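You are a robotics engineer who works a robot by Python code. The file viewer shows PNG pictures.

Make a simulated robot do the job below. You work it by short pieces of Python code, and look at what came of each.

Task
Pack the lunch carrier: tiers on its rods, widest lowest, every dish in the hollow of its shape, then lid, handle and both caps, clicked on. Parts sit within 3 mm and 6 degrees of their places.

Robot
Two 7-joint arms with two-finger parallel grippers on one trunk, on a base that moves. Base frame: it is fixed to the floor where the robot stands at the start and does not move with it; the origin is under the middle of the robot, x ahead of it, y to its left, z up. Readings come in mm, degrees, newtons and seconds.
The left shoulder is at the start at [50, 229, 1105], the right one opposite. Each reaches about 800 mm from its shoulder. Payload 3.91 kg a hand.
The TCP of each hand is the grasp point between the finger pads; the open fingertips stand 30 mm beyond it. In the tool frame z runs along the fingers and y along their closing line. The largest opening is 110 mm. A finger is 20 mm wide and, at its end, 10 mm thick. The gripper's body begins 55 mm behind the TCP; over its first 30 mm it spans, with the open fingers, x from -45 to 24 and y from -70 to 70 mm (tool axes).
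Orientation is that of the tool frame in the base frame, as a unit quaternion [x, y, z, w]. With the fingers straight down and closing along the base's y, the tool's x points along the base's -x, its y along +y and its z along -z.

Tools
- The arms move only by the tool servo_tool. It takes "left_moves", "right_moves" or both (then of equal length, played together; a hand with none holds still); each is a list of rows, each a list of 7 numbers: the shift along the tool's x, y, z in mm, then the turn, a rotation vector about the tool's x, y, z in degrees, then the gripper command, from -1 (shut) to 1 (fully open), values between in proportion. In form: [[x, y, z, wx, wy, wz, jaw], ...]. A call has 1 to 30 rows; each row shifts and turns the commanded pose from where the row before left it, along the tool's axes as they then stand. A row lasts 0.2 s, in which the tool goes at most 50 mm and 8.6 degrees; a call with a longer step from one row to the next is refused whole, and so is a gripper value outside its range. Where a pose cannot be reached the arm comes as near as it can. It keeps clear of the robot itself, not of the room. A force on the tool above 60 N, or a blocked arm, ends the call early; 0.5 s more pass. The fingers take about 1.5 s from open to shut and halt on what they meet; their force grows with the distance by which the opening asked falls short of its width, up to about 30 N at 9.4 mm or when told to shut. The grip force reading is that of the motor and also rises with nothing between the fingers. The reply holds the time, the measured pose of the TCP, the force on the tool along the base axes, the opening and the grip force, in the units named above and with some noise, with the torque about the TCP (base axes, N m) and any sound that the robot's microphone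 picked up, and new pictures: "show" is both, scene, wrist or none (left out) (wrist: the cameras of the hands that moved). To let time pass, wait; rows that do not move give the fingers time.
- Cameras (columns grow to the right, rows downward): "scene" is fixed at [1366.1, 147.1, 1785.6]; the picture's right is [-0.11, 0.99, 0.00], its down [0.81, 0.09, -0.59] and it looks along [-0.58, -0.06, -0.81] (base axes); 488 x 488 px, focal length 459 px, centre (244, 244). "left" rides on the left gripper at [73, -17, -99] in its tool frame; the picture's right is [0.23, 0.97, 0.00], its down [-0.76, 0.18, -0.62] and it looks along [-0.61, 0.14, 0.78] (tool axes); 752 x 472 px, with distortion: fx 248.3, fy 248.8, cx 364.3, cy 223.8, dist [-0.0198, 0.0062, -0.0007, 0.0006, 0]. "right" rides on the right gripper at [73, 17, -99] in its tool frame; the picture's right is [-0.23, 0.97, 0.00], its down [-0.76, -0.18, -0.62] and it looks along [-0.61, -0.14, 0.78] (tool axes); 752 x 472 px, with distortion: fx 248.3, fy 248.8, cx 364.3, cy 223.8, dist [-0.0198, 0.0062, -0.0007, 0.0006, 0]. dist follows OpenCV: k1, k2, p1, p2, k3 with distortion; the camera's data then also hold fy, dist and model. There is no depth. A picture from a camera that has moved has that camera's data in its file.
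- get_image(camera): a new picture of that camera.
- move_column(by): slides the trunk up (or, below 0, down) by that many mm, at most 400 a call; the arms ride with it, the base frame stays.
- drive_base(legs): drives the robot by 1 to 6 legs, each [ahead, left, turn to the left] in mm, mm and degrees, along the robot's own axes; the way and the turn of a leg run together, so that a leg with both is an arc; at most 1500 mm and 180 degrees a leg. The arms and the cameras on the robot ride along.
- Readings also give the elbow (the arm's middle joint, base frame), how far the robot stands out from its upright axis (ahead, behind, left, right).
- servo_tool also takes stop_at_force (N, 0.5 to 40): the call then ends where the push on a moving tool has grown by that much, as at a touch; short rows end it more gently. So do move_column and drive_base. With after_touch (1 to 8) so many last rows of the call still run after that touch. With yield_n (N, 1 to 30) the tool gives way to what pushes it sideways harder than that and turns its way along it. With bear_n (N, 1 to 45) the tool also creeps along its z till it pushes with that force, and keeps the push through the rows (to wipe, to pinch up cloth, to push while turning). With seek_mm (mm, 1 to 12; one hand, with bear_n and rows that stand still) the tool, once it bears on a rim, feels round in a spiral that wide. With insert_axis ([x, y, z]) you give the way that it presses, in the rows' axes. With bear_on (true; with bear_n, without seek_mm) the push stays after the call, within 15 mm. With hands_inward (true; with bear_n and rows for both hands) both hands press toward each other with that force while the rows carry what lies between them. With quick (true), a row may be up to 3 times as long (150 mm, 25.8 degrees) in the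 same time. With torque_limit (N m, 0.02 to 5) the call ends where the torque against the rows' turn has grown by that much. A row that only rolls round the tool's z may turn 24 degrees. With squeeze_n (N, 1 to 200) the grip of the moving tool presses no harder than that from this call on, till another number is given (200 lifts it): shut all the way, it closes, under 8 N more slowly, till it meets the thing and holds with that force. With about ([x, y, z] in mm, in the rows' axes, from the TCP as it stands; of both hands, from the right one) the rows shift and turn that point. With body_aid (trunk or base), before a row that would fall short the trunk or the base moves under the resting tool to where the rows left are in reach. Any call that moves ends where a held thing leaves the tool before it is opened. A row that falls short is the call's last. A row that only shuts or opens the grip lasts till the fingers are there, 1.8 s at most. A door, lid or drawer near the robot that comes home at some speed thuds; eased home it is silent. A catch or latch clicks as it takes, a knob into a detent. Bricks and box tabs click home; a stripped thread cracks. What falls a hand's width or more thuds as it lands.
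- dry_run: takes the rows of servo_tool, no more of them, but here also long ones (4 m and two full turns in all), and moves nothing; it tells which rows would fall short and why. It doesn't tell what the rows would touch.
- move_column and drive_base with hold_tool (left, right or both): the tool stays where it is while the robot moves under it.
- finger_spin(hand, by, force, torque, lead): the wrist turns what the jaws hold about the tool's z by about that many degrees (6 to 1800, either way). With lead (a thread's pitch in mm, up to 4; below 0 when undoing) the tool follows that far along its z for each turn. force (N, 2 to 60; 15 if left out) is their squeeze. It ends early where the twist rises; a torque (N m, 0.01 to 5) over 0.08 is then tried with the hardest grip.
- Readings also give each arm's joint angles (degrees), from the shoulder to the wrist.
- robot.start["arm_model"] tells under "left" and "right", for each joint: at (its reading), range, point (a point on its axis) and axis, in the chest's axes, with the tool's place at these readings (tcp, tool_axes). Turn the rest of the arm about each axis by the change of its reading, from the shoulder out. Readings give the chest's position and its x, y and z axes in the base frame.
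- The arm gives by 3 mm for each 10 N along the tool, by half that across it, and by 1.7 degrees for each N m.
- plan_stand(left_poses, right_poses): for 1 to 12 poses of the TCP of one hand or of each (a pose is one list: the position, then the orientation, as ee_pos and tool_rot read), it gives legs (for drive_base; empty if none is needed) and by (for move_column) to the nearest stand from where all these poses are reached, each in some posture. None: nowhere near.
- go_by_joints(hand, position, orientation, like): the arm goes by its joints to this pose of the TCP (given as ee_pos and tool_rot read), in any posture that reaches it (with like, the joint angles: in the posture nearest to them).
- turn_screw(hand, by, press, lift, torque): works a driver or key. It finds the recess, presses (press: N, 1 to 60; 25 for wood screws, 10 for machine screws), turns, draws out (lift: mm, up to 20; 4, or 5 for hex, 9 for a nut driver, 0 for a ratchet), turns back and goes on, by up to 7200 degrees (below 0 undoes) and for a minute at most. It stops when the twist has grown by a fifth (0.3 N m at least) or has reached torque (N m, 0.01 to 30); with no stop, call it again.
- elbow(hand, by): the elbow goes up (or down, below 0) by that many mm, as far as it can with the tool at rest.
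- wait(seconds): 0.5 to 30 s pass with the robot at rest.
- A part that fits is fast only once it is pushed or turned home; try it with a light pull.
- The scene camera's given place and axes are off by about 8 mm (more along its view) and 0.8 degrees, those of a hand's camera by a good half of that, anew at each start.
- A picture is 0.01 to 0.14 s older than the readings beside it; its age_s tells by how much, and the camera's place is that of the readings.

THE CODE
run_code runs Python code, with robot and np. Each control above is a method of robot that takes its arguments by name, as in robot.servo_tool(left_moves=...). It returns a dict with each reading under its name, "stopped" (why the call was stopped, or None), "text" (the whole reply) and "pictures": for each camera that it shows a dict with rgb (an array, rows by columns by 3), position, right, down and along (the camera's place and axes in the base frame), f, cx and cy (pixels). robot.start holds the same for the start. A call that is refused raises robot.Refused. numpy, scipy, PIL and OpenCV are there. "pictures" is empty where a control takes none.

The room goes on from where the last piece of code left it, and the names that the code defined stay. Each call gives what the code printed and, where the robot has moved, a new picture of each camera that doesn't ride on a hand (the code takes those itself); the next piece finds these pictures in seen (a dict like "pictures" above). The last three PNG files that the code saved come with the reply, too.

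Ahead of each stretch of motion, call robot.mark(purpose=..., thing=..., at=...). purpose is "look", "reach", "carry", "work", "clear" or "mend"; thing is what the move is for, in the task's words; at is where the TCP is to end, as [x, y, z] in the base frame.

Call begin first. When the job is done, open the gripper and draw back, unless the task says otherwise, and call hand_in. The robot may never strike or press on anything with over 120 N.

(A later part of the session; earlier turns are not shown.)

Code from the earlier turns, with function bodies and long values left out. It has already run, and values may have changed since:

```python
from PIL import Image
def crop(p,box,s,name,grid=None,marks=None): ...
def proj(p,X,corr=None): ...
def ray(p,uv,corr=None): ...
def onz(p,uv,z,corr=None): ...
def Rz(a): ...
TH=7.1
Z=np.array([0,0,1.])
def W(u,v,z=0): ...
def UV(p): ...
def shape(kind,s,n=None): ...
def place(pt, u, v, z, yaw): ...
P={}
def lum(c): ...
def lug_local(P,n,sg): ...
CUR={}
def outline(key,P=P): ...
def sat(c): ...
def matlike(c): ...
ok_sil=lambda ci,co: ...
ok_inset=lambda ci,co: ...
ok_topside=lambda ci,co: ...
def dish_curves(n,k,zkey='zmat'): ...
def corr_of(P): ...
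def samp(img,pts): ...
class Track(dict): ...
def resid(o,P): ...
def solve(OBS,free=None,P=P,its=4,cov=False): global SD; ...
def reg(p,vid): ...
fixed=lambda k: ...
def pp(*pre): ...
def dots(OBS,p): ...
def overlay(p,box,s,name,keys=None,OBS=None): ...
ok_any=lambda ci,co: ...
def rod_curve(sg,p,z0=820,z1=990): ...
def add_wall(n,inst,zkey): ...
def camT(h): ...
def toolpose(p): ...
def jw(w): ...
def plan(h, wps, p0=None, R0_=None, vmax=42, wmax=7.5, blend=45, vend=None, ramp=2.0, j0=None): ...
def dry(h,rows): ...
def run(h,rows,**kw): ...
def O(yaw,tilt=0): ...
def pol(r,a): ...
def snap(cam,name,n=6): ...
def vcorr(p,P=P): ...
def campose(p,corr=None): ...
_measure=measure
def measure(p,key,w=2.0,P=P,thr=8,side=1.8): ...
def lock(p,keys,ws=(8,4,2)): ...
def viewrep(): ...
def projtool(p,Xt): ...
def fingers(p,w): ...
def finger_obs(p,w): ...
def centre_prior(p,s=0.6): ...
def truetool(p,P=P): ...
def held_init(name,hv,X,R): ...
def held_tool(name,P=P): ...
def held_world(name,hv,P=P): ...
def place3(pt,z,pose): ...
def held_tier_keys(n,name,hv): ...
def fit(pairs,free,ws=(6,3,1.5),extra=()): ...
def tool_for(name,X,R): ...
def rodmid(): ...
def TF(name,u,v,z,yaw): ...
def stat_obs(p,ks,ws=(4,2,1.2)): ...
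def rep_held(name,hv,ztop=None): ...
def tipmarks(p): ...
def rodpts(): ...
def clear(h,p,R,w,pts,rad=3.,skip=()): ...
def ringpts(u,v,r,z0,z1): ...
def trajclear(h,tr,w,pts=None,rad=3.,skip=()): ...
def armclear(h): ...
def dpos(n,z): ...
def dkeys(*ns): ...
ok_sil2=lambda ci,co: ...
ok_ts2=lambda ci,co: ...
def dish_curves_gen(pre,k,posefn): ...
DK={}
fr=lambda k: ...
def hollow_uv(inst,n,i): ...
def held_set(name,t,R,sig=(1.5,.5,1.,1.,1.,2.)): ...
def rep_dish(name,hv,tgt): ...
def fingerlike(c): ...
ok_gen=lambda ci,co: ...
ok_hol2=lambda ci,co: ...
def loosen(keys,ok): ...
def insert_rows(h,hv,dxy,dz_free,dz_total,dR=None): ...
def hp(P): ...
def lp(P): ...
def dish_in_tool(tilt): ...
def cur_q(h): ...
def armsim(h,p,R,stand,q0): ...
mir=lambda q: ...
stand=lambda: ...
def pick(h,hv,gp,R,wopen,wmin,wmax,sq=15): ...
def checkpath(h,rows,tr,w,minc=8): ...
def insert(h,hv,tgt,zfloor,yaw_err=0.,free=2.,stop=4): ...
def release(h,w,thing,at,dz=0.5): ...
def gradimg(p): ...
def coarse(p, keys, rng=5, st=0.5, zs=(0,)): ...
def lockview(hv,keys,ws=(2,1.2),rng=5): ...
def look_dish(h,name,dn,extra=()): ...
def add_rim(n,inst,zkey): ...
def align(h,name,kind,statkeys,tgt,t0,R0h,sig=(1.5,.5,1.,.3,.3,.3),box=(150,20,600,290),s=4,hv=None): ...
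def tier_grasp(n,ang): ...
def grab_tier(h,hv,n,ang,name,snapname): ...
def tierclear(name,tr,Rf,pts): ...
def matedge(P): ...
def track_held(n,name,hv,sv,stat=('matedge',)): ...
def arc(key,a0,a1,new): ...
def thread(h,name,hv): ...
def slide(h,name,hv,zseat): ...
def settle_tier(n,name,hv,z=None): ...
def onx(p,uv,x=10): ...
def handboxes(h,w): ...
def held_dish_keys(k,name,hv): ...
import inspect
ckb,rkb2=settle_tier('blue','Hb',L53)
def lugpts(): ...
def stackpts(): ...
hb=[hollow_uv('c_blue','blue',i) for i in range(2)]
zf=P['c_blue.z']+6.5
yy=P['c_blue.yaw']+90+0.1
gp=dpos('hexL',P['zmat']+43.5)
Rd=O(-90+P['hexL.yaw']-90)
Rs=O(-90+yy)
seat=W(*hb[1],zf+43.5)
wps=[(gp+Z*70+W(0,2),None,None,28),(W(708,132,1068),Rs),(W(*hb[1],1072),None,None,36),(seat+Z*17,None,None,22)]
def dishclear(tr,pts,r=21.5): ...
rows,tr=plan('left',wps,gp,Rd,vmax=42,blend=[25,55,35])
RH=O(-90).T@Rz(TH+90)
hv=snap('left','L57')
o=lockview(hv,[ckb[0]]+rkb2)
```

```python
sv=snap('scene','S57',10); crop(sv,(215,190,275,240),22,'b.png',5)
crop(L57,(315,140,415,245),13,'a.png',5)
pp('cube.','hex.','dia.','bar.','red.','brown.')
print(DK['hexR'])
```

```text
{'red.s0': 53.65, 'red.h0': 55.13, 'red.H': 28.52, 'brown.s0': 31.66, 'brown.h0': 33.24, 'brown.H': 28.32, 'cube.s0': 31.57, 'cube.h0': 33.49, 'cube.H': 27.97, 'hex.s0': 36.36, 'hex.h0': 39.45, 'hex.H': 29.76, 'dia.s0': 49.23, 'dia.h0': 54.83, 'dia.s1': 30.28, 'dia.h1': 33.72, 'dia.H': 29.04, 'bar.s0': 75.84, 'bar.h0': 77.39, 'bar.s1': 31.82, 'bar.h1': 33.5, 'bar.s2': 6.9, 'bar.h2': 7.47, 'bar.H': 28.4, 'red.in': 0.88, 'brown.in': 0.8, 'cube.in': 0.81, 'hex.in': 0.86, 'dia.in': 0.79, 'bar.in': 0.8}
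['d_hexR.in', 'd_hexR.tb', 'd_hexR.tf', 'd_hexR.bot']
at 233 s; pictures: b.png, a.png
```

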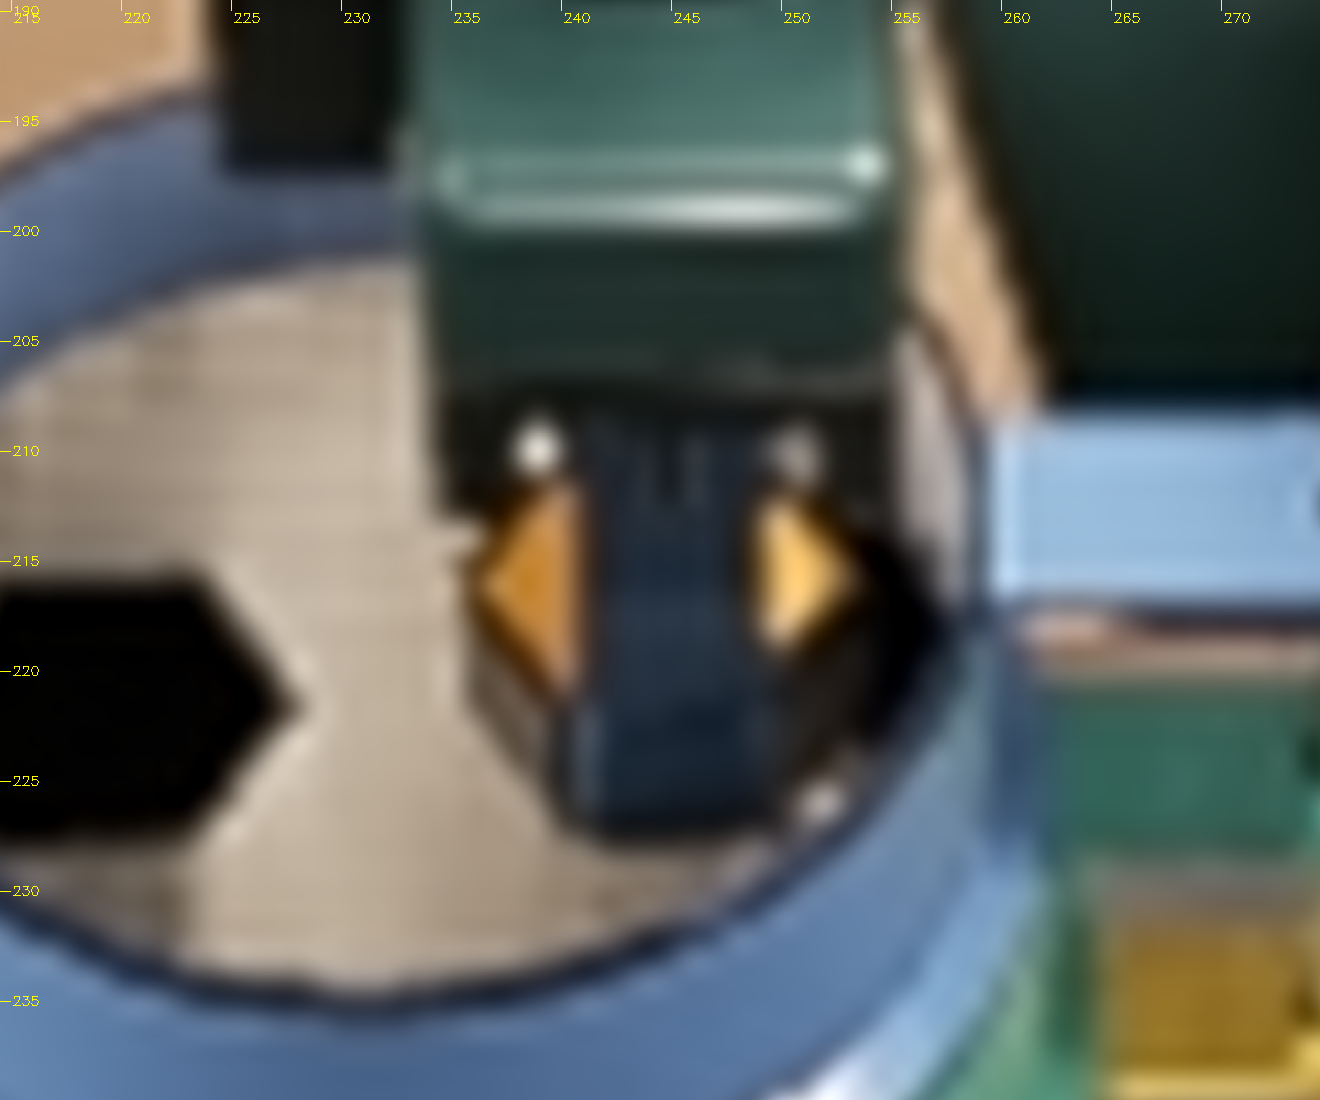

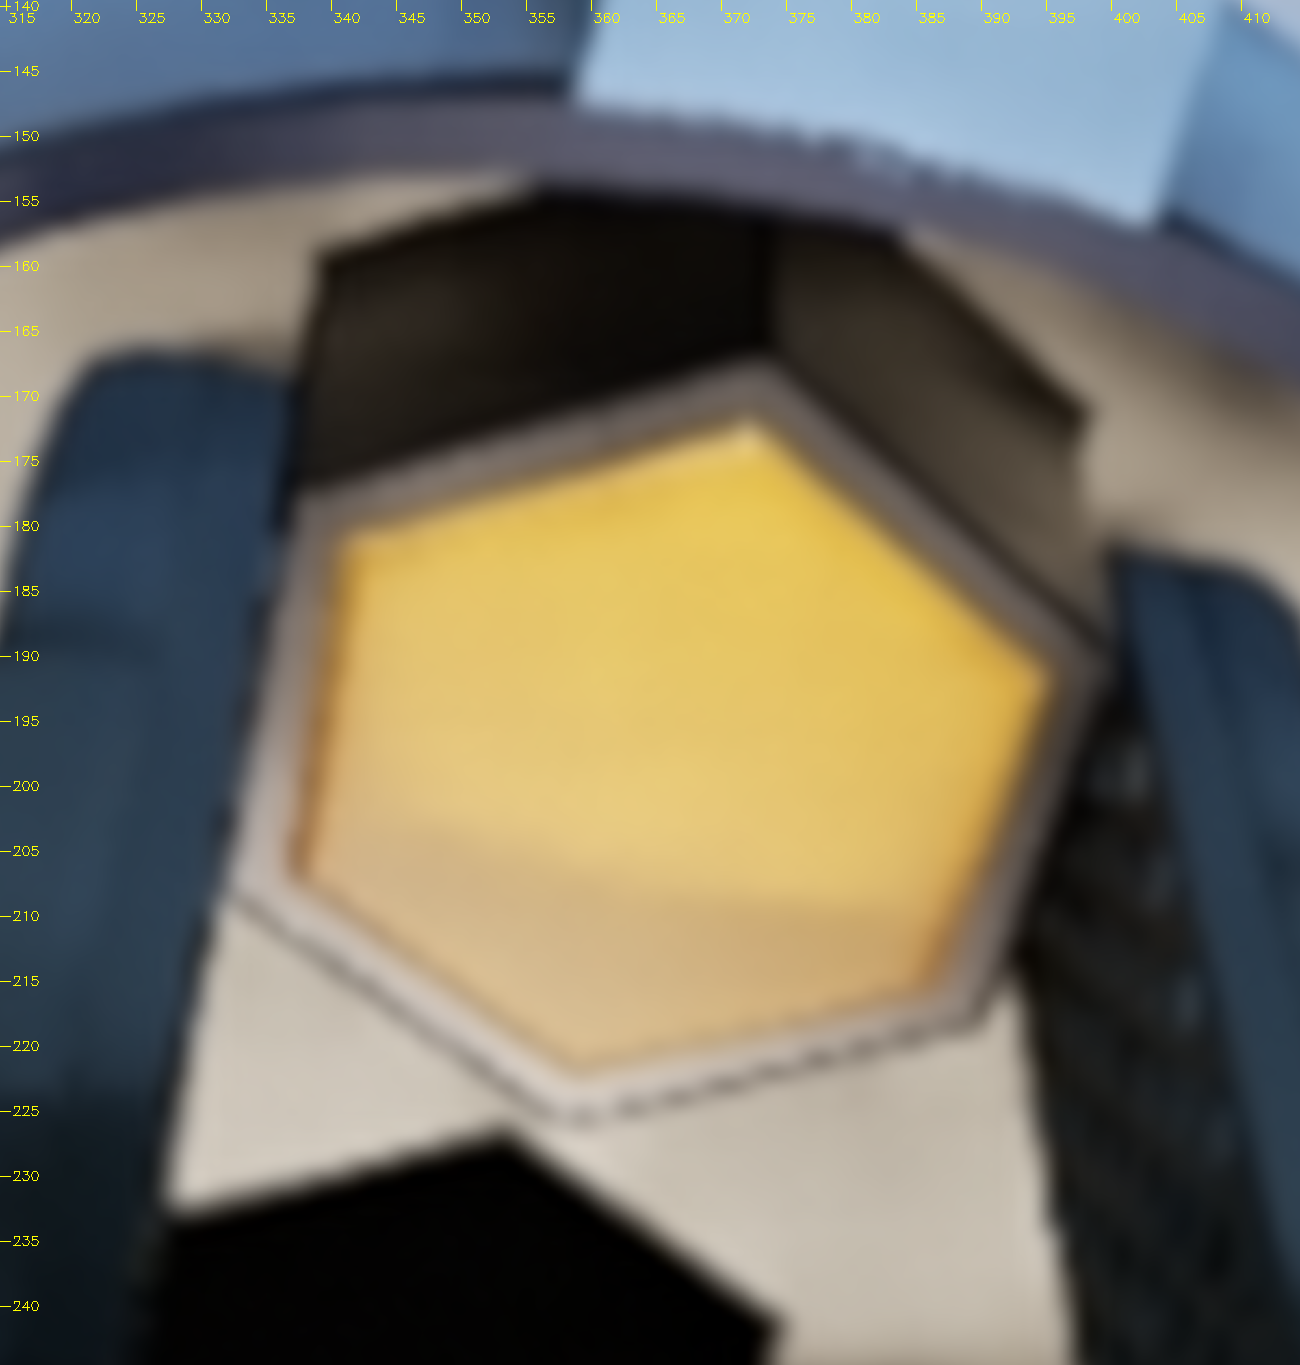

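```python
def tri2(obs):
    A=np.zeros((3,3));b=np.zeros(3)
    for p,uv in obs:
        t,d=ray(p,np.array(uv,float),vcorr(p)); M=np.eye(3)-np.outer(d,d); A+=M;b+=M@t
    return np.linalg.solve(A,b)
a=tri2([(S57,(253.7,215.8)),(L57,(372.3,171.5))]); b=tri2([(S57,(235.8,216.1)),(L57,(359,222.8))])
print(UV(a),a[2],UV(b),b[2],np.linalg.norm(a-b),'expected top',zf+28.4, hb[1])
fv=np.array([(372.3,171.5),(395.3,191.5),(386,215.8),(359,222.8),(336.6,207),(340.3,180.8)])
ov=np.array([(373,166.6),(400,190),(390,218.6),(358.3,226.3),(332,209),(337.2,177.8)])
for z in (962,964,966,968,970):
    X=onz(L57,fv,z,vcorr(L57)); Y=onz(L57,ov,z,vcorr(L57)); print(z,UV(X.mean(0)),round(np.linalg.norm(X-X.mean(0),axis=1).mean()*3**.5,2),UV(Y.mean(0)),round(np.linalg.norm(Y-Y.mean(0),axis=1).mean()*3**.5,2))
crop(R48,(320,105,405,200),13,'a.png',5)
```

```text
[690.65  -3.72] 965.0800842200877 [690.35 -43.98] 962.7081951386718 40.32421065237893 expected top 962.1666743477821 [690.13 -22.17]
962 [690.53 -25.4 ] 32.54 [690.66 -25.5 ] 37.81
964 [690.24 -24.17] 32.04 [690.36 -24.27] 37.23
966 [689.94 -22.95] 31.54 [690.06 -23.04] 36.64
968 [689.65 -21.72] 31.03 [689.77 -21.81] 36.06
970 [689.35 -20.49] 30.53 [689.47 -20.59] 35.47
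at 233 s; pictures: a.png
```

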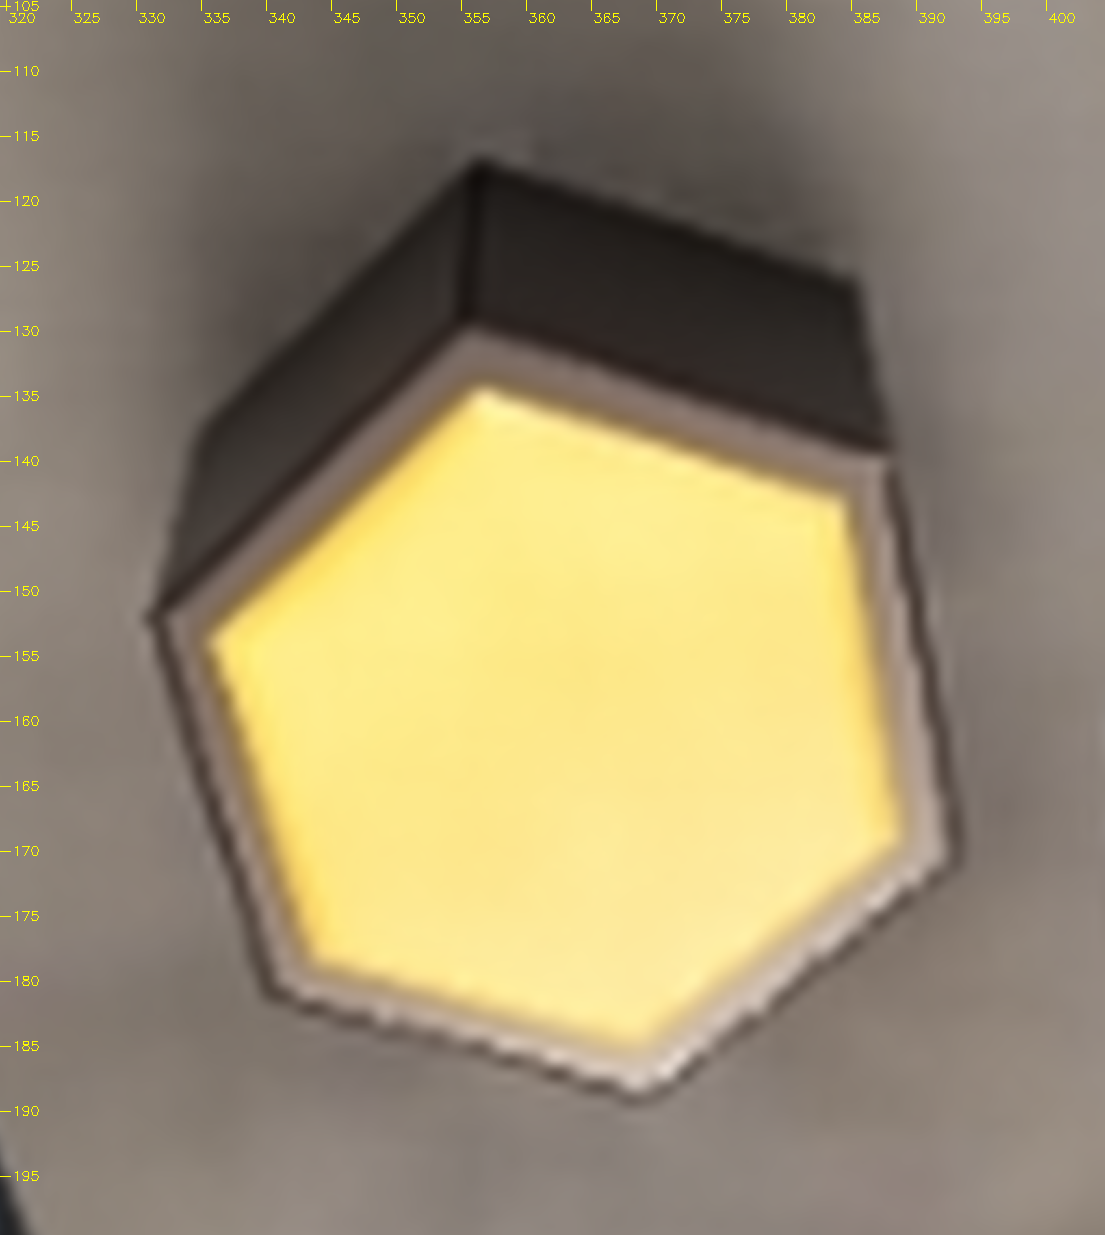

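```python
crop(L49,(460,150,730,290),7,'a.png',10)
crop(S57,(268,360,398,440),14,'b.png',5)
views=[k for k,v in globals().items() if isinstance(v,dict) and 'rgb' in v and 'vid' in v and k==v['vid']]
for nm,X in [('lid',W(1063,157,800)),('capF',W(1105,364,800)),('capN',W(780,-291,800)),('han',W(1054.6,-262.8,830))]:
    out=[]
    for k in views:
        p=globals()[k]
        if p['cam']=='scene': continue
        t,R=campose(p); Y=(X-t)@R
        if Y[2]>20 and np.hypot(Y[0],Y[1])<1.7*Y[2]:
            uv=proj(p,X)
            if 10<uv[0]<742 and 5<uv[1]<300: out.append((k,uv.round(0).tolist(),int(np.linalg.norm(Y))))
    print(nm,out)
```

```text
lid [('L1', [320.0, 260.0], 751), ('R1', [512.0, 244.0], 698), ('L2', [320.0, 260.0], 752), ('L4', [320.0, 260.0], 751), ('L5', [321.0, 260.0], 751), ('L6', [320.0, 260.0], 751), ('L7', [320.0, 260.0], 751), ('L8', [320.0, 260.0], 752), ('R12', [514.0, 233.0], 498), ('L12', [321.0, 259.0], 749), ('R13', [518.0, 242.0], 492), ('L18', [733.0, 278.0], 468), ('L20', [364.0, 293.0], 346), ('L38', [672.0, 201.0], 494), ('L39', [686.0, 207.0], 486), ('L49', [580.0, 229.0], 355), ('L50', [622.0, 271.0], 325)]
capF [('L1', [384.0, 279.0], 808), ('R1', [599.0, 242.0], 825), ('L2', [384.0, 278.0], 809), ('L4', [384.0, 279.0], 808), ('L5', [384.0, 279.0], 808), ('L6', [384.0, 279.0], 808), ('L7', [384.0, 278.0], 808), ('L8', [384.0, 278.0], 809), ('R12', [627.0, 220.0], 640), ('L12', [385.0, 278.0], 807), ('R13', [633.0, 229.0], 636), ('L20', [521.0, 289.0], 403)]
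capN [('L0', [160.0, 251.0], 809), ('R0', [350.0, 286.0], 613), ('L1', [118.0, 132.0], 733), ('R1', [292.0, 178.0], 511), ('R2', [234.0, 92.0], 227), ('L2', [118.0, 132.0], 734), ('R3', [185.0, 115.0], 170), ('R4', [496.0, 230.0], 468), ('L4', [118.0, 132.0], 733), ('R5', [504.0, 240.0], 448), ('L5', [118.0, 132.0], 733), ('L6', [118.0, 132.0], 733), ('R7', [374.0, 239.0], 233), ('L7', [118.0, 132.0], 733), ('L8', [118.0, 132.0], 734), ('R12', [112.0, 220.0], 322), ('L12', [119.0, 130.0], 729), ('R13', [105.0, 235.0], 315), ('L22', [423.0, 263.0], 492), ('L23', [425.0, 275.0], 469), ('L26', [91.0, 156.0], 333), ('L27', [78.0, 163.0], 324), ('R28', [518.0, 251.0], 337), ('R29', [198.0, 270.0], 374), ('R30', [195.0, 281.0], 368), ('R33', [521.0, 212.0], 467), ('R34', [536.0, 202.0], 463), ('R35', [544.0, 213.0], 447), ('R36', [567.0, 240.0], 413), ('L38', [279.0, 266.0], 406), ('L39', [276.0, 274.0], 395), ('R40', [387.0, 288.0], 421), ('R41', [388.0, 296.0], 413), ('R42', [587.0, 166.0], 256), ('R43', [455.0, 283.0], 431), ('R44', [459.0, 292.0], 422), ('R46', [453.0, 250.0], 373), ('R47', [459.0, 258.0], 362), ('L49', [109.0, 249.0], 408), ('L50', [59.0, 287.0], 383), ('L51', [469.0, 249.0], 490), ('L52', [476.0, 258.0], 470), ('L53', [478.0, 262.0], 464), ('L55', [380.0, 278.0], 471), ('L56', [380.0, 281.0], 464), ('L57', [380.0, 282.0], 464)]
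han [('L1', [161.0, 242.0], 840), ('R1', [343.0, 277.0], 642), ('R2', [445.0, 291.0], 310), ('L2', [160.0, 241.0], 842), ('R4', [720.0, 194.0], 586), ('L4', [161.0, 241.0], 841), ('L5', [161.0, 241.0], 841), ('L6', [161.0, 242.0], 841), ('L7', [161.0, 241.0], 841), ('L8', [160.0, 241.0], 842), ('R10', [327.0, 148.0], 443), ('R11', [177.0, 187.0], 216), ('R12', [284.0, 284.0], 498), ('L12', [161.0, 240.0], 836), ('R13', [284.0, 293.0], 494), ('L22', [567.0, 286.0], 619), ('L23', [577.0, 297.0], 602), ('R31', [738.0, 148.0], 313), ('R43', [679.0, 259.0], 517), ('R44', [693.0, 268.0], 512), ('R46', [713.0, 213.0], 475), ('R47', [736.0, 221.0], 468), ('L51', [658.0, 226.0], 593), ('L52', [679.0, 235.0], 579), ('L53', [687.0, 239.0], 575)]
at 233 s; pictures: a.png, b.png
```

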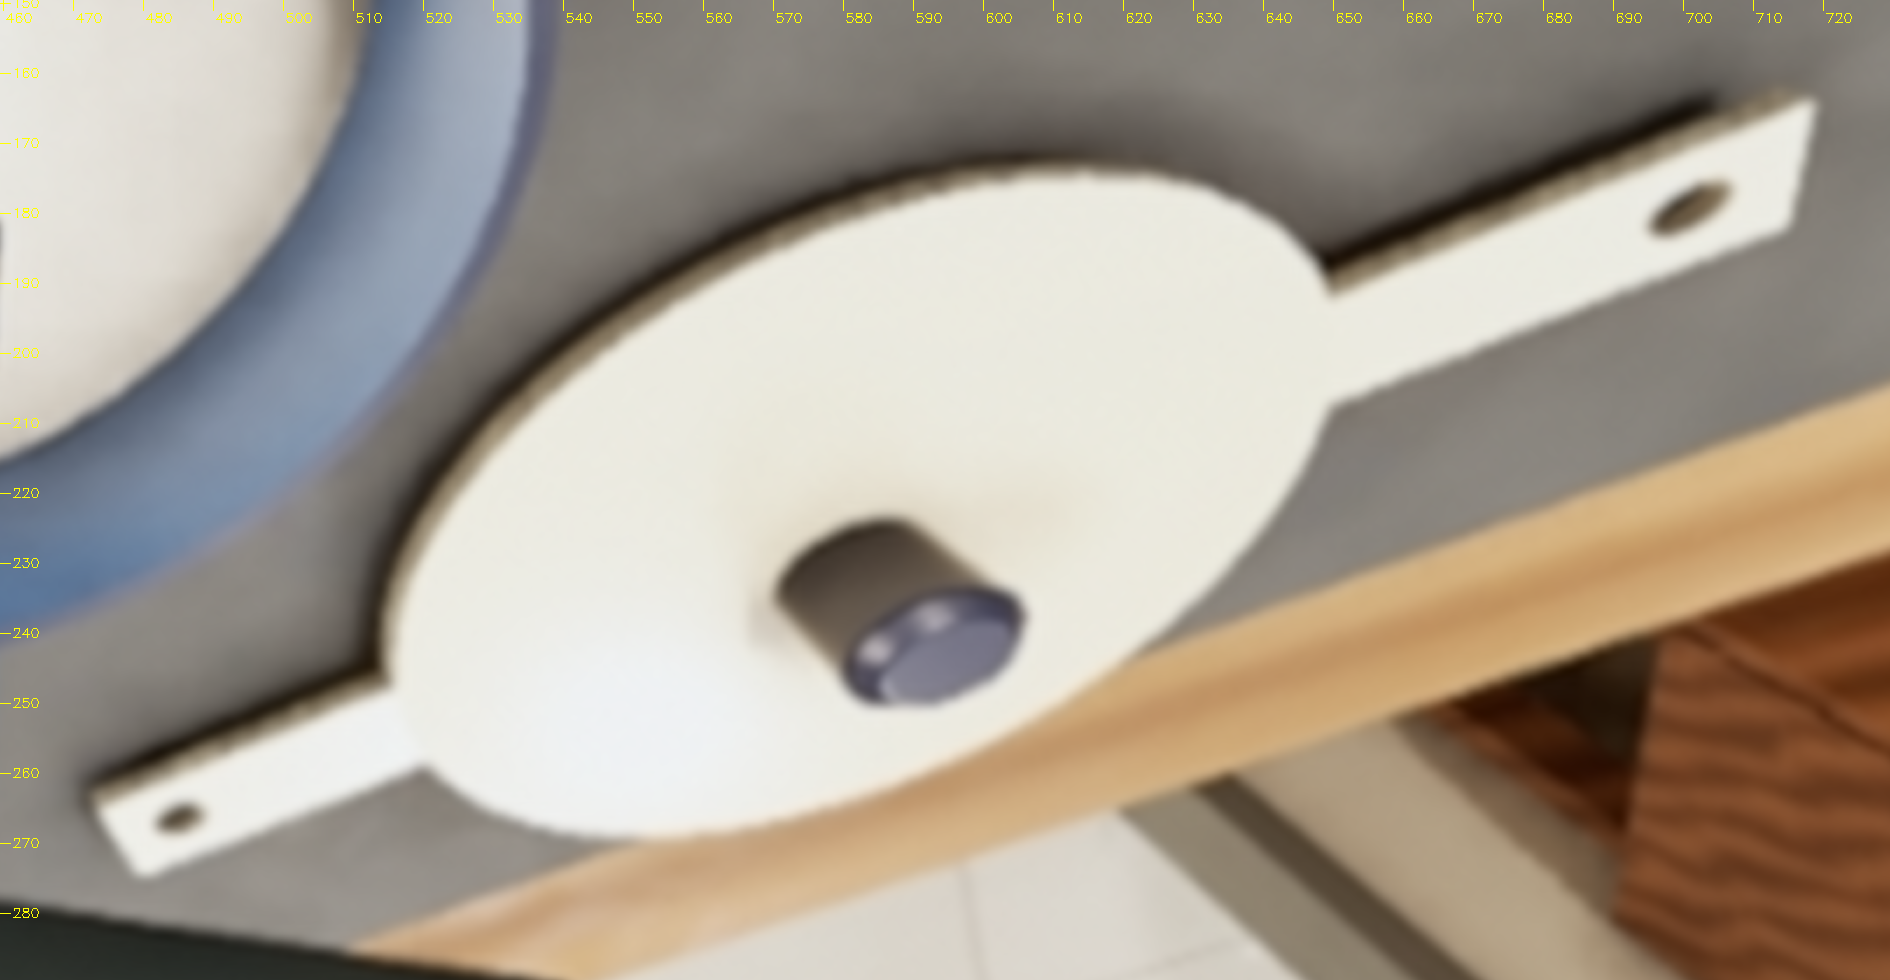

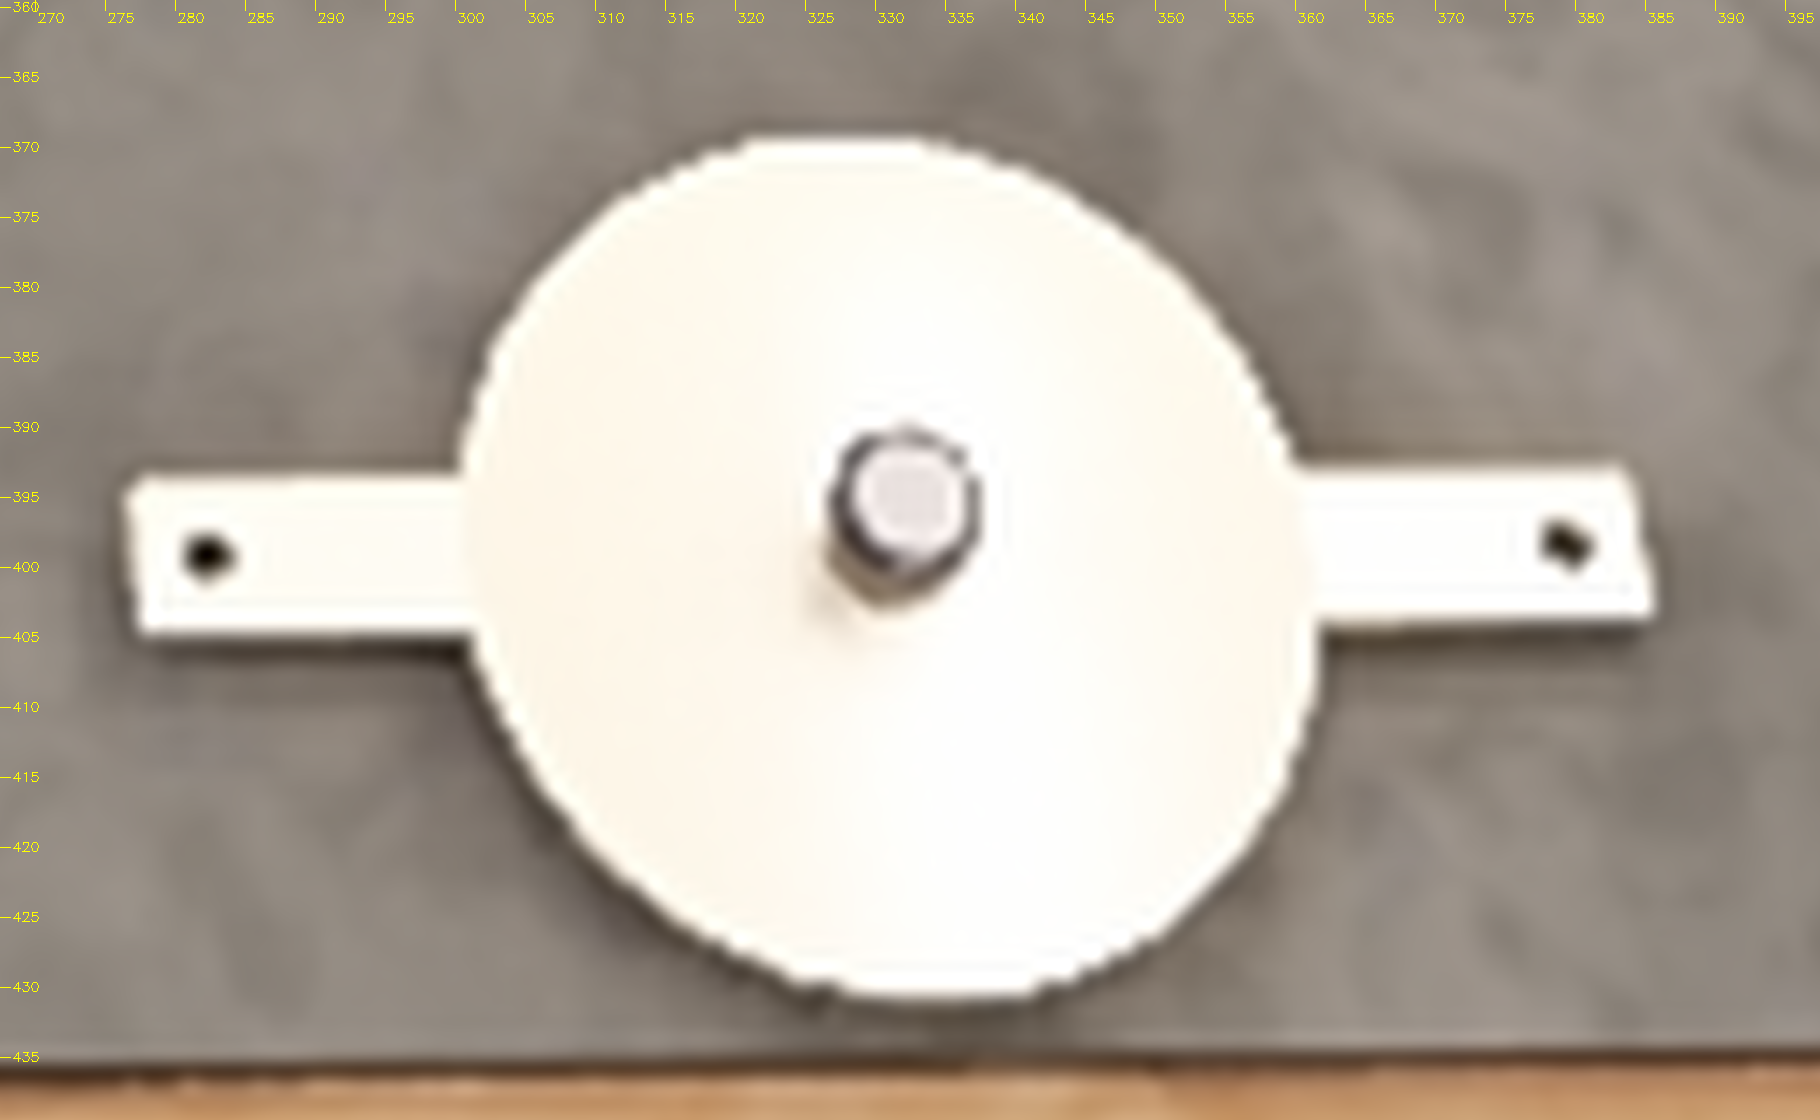

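```python
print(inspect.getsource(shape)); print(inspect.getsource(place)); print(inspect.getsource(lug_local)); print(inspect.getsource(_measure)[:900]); pp('lug','z','left.b','right.b','scene.b')
def segs(L,n):
    p=[];t=[]
    for (a,b),m in zip(L,n):
        a=np.array(a,float);b=np.array(b,float); f=(np.arange(m)+.5)/m; p.append(a+(b-a)*f[:,None]); t.append(np.tile((b-a)/np.linalg.norm(b-a),(m,1)))
    return np.concatenate(p),np.concatenate(t)
def circ(r,n,c=(0,0),a0=0,a1=360):
    a=np.radians(a0+(a1-a0)*(np.arange(n)+.5)/n); return np.c_[c[0]+r*np.cos(a),c[1]+r*np.sin(a)],np.c_[-np.sin(a),np.cos(a)]
def cat(*x): return np.concatenate([a for a,b in x]),np.concatenate([b for a,b in x])
def lugl(sg,w,L,x0):
    p,t=segs([((x0,-w),(L-1,-w)),((L,-w+1),(L,w-1)),((L-1,w),(x0,w))],(10,6,10)); return p*sg,t*sg
ok_white=lambda ci,co:(lum(ci)>165)&(lum(ci)-lum(co)>30)&(~fingerlike(co))
ok_hole=lambda ci,co:(lum(co)>150)&(lum(co)-lum(ci)>30)&(~fingerlike(ci))
def lid_curves(pre,pose):
    # lid frame: origin on top face, x along the lugs
    CUR[pre+'.disc']=(lambda P:place3(cat(circ(P['lid.R'],30,(0,0),14,166),circ(P['lid.R'],30,(0,0),194,346)),0,pose(P)),ok_white)
    for sg in (1,-1):
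        CUR[f'{pre}.lug{sg}']=(lambda P,sg=sg:place3(lugl(sg,P['lid.w'],P['lid.L'],68),0,pose(P)),ok_white)
        CUR[f'{pre}.hole{sg}']=(lambda P,sg=sg:place3(circ(P['lid.rh'],12,(sg*P['lid.a'],0)),0,pose(P)),ok_hole)
    return [pre+x for x in ('.disc','.lug1','.lug-1','.hole1','.hole-1')]
P.update({'lid.u':1063.,'lid.v':157.,'lid.z':796.,'lid.yaw':90.,'lid.R':65.,'lid.w':11.,'lid.L':115.,'lid.a':104.,'lid.rh':4.2})
stat_pose=lambda n:(lambda P:(W(P[n+'.u'],P[n+'.v'],P[n+'.z']),Rz(TH+P[n+'.yaw'])))
lk=lid_curves('lid',stat_pose('lid'))
o=fit([(S57,lk)],lambda k:k in('lid.u','lid.v','lid.yaw','lid.R','lid.w','lid.L'),(3,2,1.2)); pp('lid')
o=fit([(S57,lk),(L49,lk),(L54,lk),(L39,lk)],lambda k:k.startswith('lid.'),(3,2,1.2)); pp('lid'); print([(x['p']['vid'],x['key'],len(x['idx']),(resid(x,P).mean()*.35).round(2)) for x in o])
overlay(L49,(460,150,730,290),7,'a.png',lk,o)
kt=tri2([(S57,(332.2,395.0)),(L49,(594.7,244.0))]); print('knob top',UV(kt),kt[2])
```

```text
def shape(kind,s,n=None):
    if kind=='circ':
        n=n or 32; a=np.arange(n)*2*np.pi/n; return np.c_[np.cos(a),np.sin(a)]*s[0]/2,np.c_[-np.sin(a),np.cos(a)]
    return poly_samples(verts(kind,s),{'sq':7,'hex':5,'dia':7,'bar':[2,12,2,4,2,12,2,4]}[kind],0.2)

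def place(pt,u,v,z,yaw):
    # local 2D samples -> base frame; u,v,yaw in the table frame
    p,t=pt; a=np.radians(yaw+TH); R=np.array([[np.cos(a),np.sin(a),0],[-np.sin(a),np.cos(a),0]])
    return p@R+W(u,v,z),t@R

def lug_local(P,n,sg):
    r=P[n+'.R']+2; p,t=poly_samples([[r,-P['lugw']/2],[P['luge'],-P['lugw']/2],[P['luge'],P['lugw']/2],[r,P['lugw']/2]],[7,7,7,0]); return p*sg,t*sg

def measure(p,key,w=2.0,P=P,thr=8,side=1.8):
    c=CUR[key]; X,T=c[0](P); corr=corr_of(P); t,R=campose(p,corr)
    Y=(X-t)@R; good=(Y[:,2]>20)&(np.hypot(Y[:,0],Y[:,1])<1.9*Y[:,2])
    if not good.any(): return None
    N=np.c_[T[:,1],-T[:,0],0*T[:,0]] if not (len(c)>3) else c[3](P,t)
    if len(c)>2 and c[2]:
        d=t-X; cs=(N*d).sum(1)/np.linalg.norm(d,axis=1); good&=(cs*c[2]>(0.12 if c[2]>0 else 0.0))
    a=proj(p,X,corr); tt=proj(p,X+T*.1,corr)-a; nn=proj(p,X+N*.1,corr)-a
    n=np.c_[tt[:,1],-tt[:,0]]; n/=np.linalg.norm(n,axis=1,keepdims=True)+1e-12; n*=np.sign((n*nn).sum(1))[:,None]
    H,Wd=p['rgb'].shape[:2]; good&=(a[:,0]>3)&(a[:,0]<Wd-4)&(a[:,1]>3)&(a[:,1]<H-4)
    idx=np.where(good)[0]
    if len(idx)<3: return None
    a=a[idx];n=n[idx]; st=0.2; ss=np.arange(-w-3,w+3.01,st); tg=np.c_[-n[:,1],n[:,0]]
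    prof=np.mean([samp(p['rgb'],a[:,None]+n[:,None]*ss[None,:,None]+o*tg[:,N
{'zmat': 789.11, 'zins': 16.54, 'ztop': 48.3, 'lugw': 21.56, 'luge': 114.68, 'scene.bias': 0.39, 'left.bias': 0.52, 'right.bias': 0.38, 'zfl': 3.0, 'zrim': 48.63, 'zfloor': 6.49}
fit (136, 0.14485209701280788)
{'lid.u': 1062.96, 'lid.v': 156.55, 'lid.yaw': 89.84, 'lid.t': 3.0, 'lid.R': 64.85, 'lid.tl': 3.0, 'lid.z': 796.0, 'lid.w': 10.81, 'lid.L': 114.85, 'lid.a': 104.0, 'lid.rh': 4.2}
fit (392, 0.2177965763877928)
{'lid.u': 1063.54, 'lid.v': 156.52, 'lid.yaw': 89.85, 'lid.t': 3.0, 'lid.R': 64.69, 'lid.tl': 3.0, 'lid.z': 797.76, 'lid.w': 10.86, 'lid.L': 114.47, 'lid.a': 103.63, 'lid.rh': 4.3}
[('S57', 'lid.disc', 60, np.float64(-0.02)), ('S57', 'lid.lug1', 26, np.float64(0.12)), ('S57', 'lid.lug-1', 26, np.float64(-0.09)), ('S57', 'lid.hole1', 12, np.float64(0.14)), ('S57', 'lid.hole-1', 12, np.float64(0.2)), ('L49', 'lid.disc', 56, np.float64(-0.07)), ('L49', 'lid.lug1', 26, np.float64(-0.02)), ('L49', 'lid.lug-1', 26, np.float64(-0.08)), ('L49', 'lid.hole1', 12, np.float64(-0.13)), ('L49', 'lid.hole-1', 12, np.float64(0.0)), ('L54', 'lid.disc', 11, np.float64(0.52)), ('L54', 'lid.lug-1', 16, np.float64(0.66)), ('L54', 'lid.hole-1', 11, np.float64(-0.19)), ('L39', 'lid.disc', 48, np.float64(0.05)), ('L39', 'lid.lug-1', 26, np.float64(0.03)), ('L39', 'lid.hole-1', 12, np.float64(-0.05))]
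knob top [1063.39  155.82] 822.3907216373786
at 233 s; pictures: a.png
```

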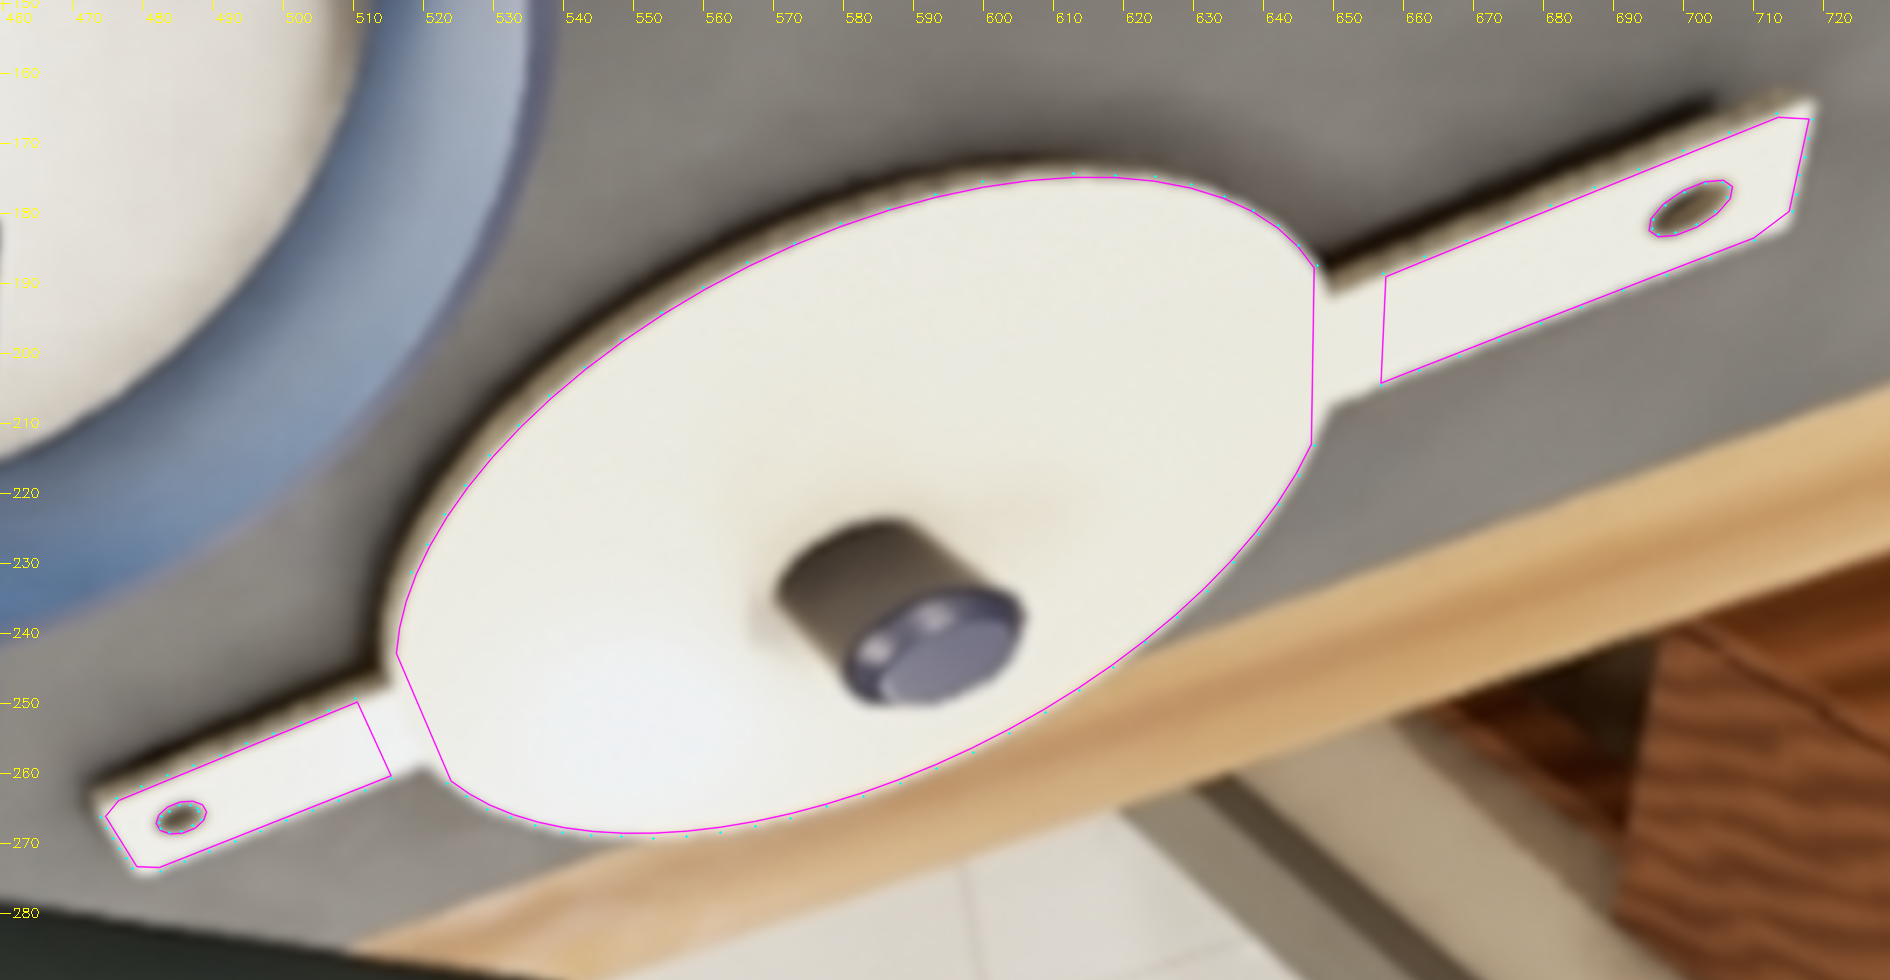

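```python
def tile(L,name):
    H=max(a.shape[0] for a in L); Image.fromarray(np.concatenate([np.pad(a,((0,H-a.shape[0]),(0,4),(0,0))) for a in L],1)).save(name)
def cropat(p,X,r,s,grid=10,marks=None):
    c=proj(p,X,vcorr(p)).round().astype(int); return crop(p,(c[0]-r,c[1]-r,c[0]+r,c[1]+r),s,None,grid,marks)
cN=W(780,-291,800); cF=W(1105,364,800)
tile([cropat(R3,cN,32,9),cropat(R42,cN,24,12),cropat(R2,cN,24,12)],'a.png')
tile([cropat(S57,cN,12,22,5),cropat(S57,cF,12,22,5),cropat(R12,cF,12,22,5)],'b.png')
crop(R11,(30,60,380,300),5,'c.png',10)
```

```text
at 233 s; pictures: a.png, b.png, c.png
```

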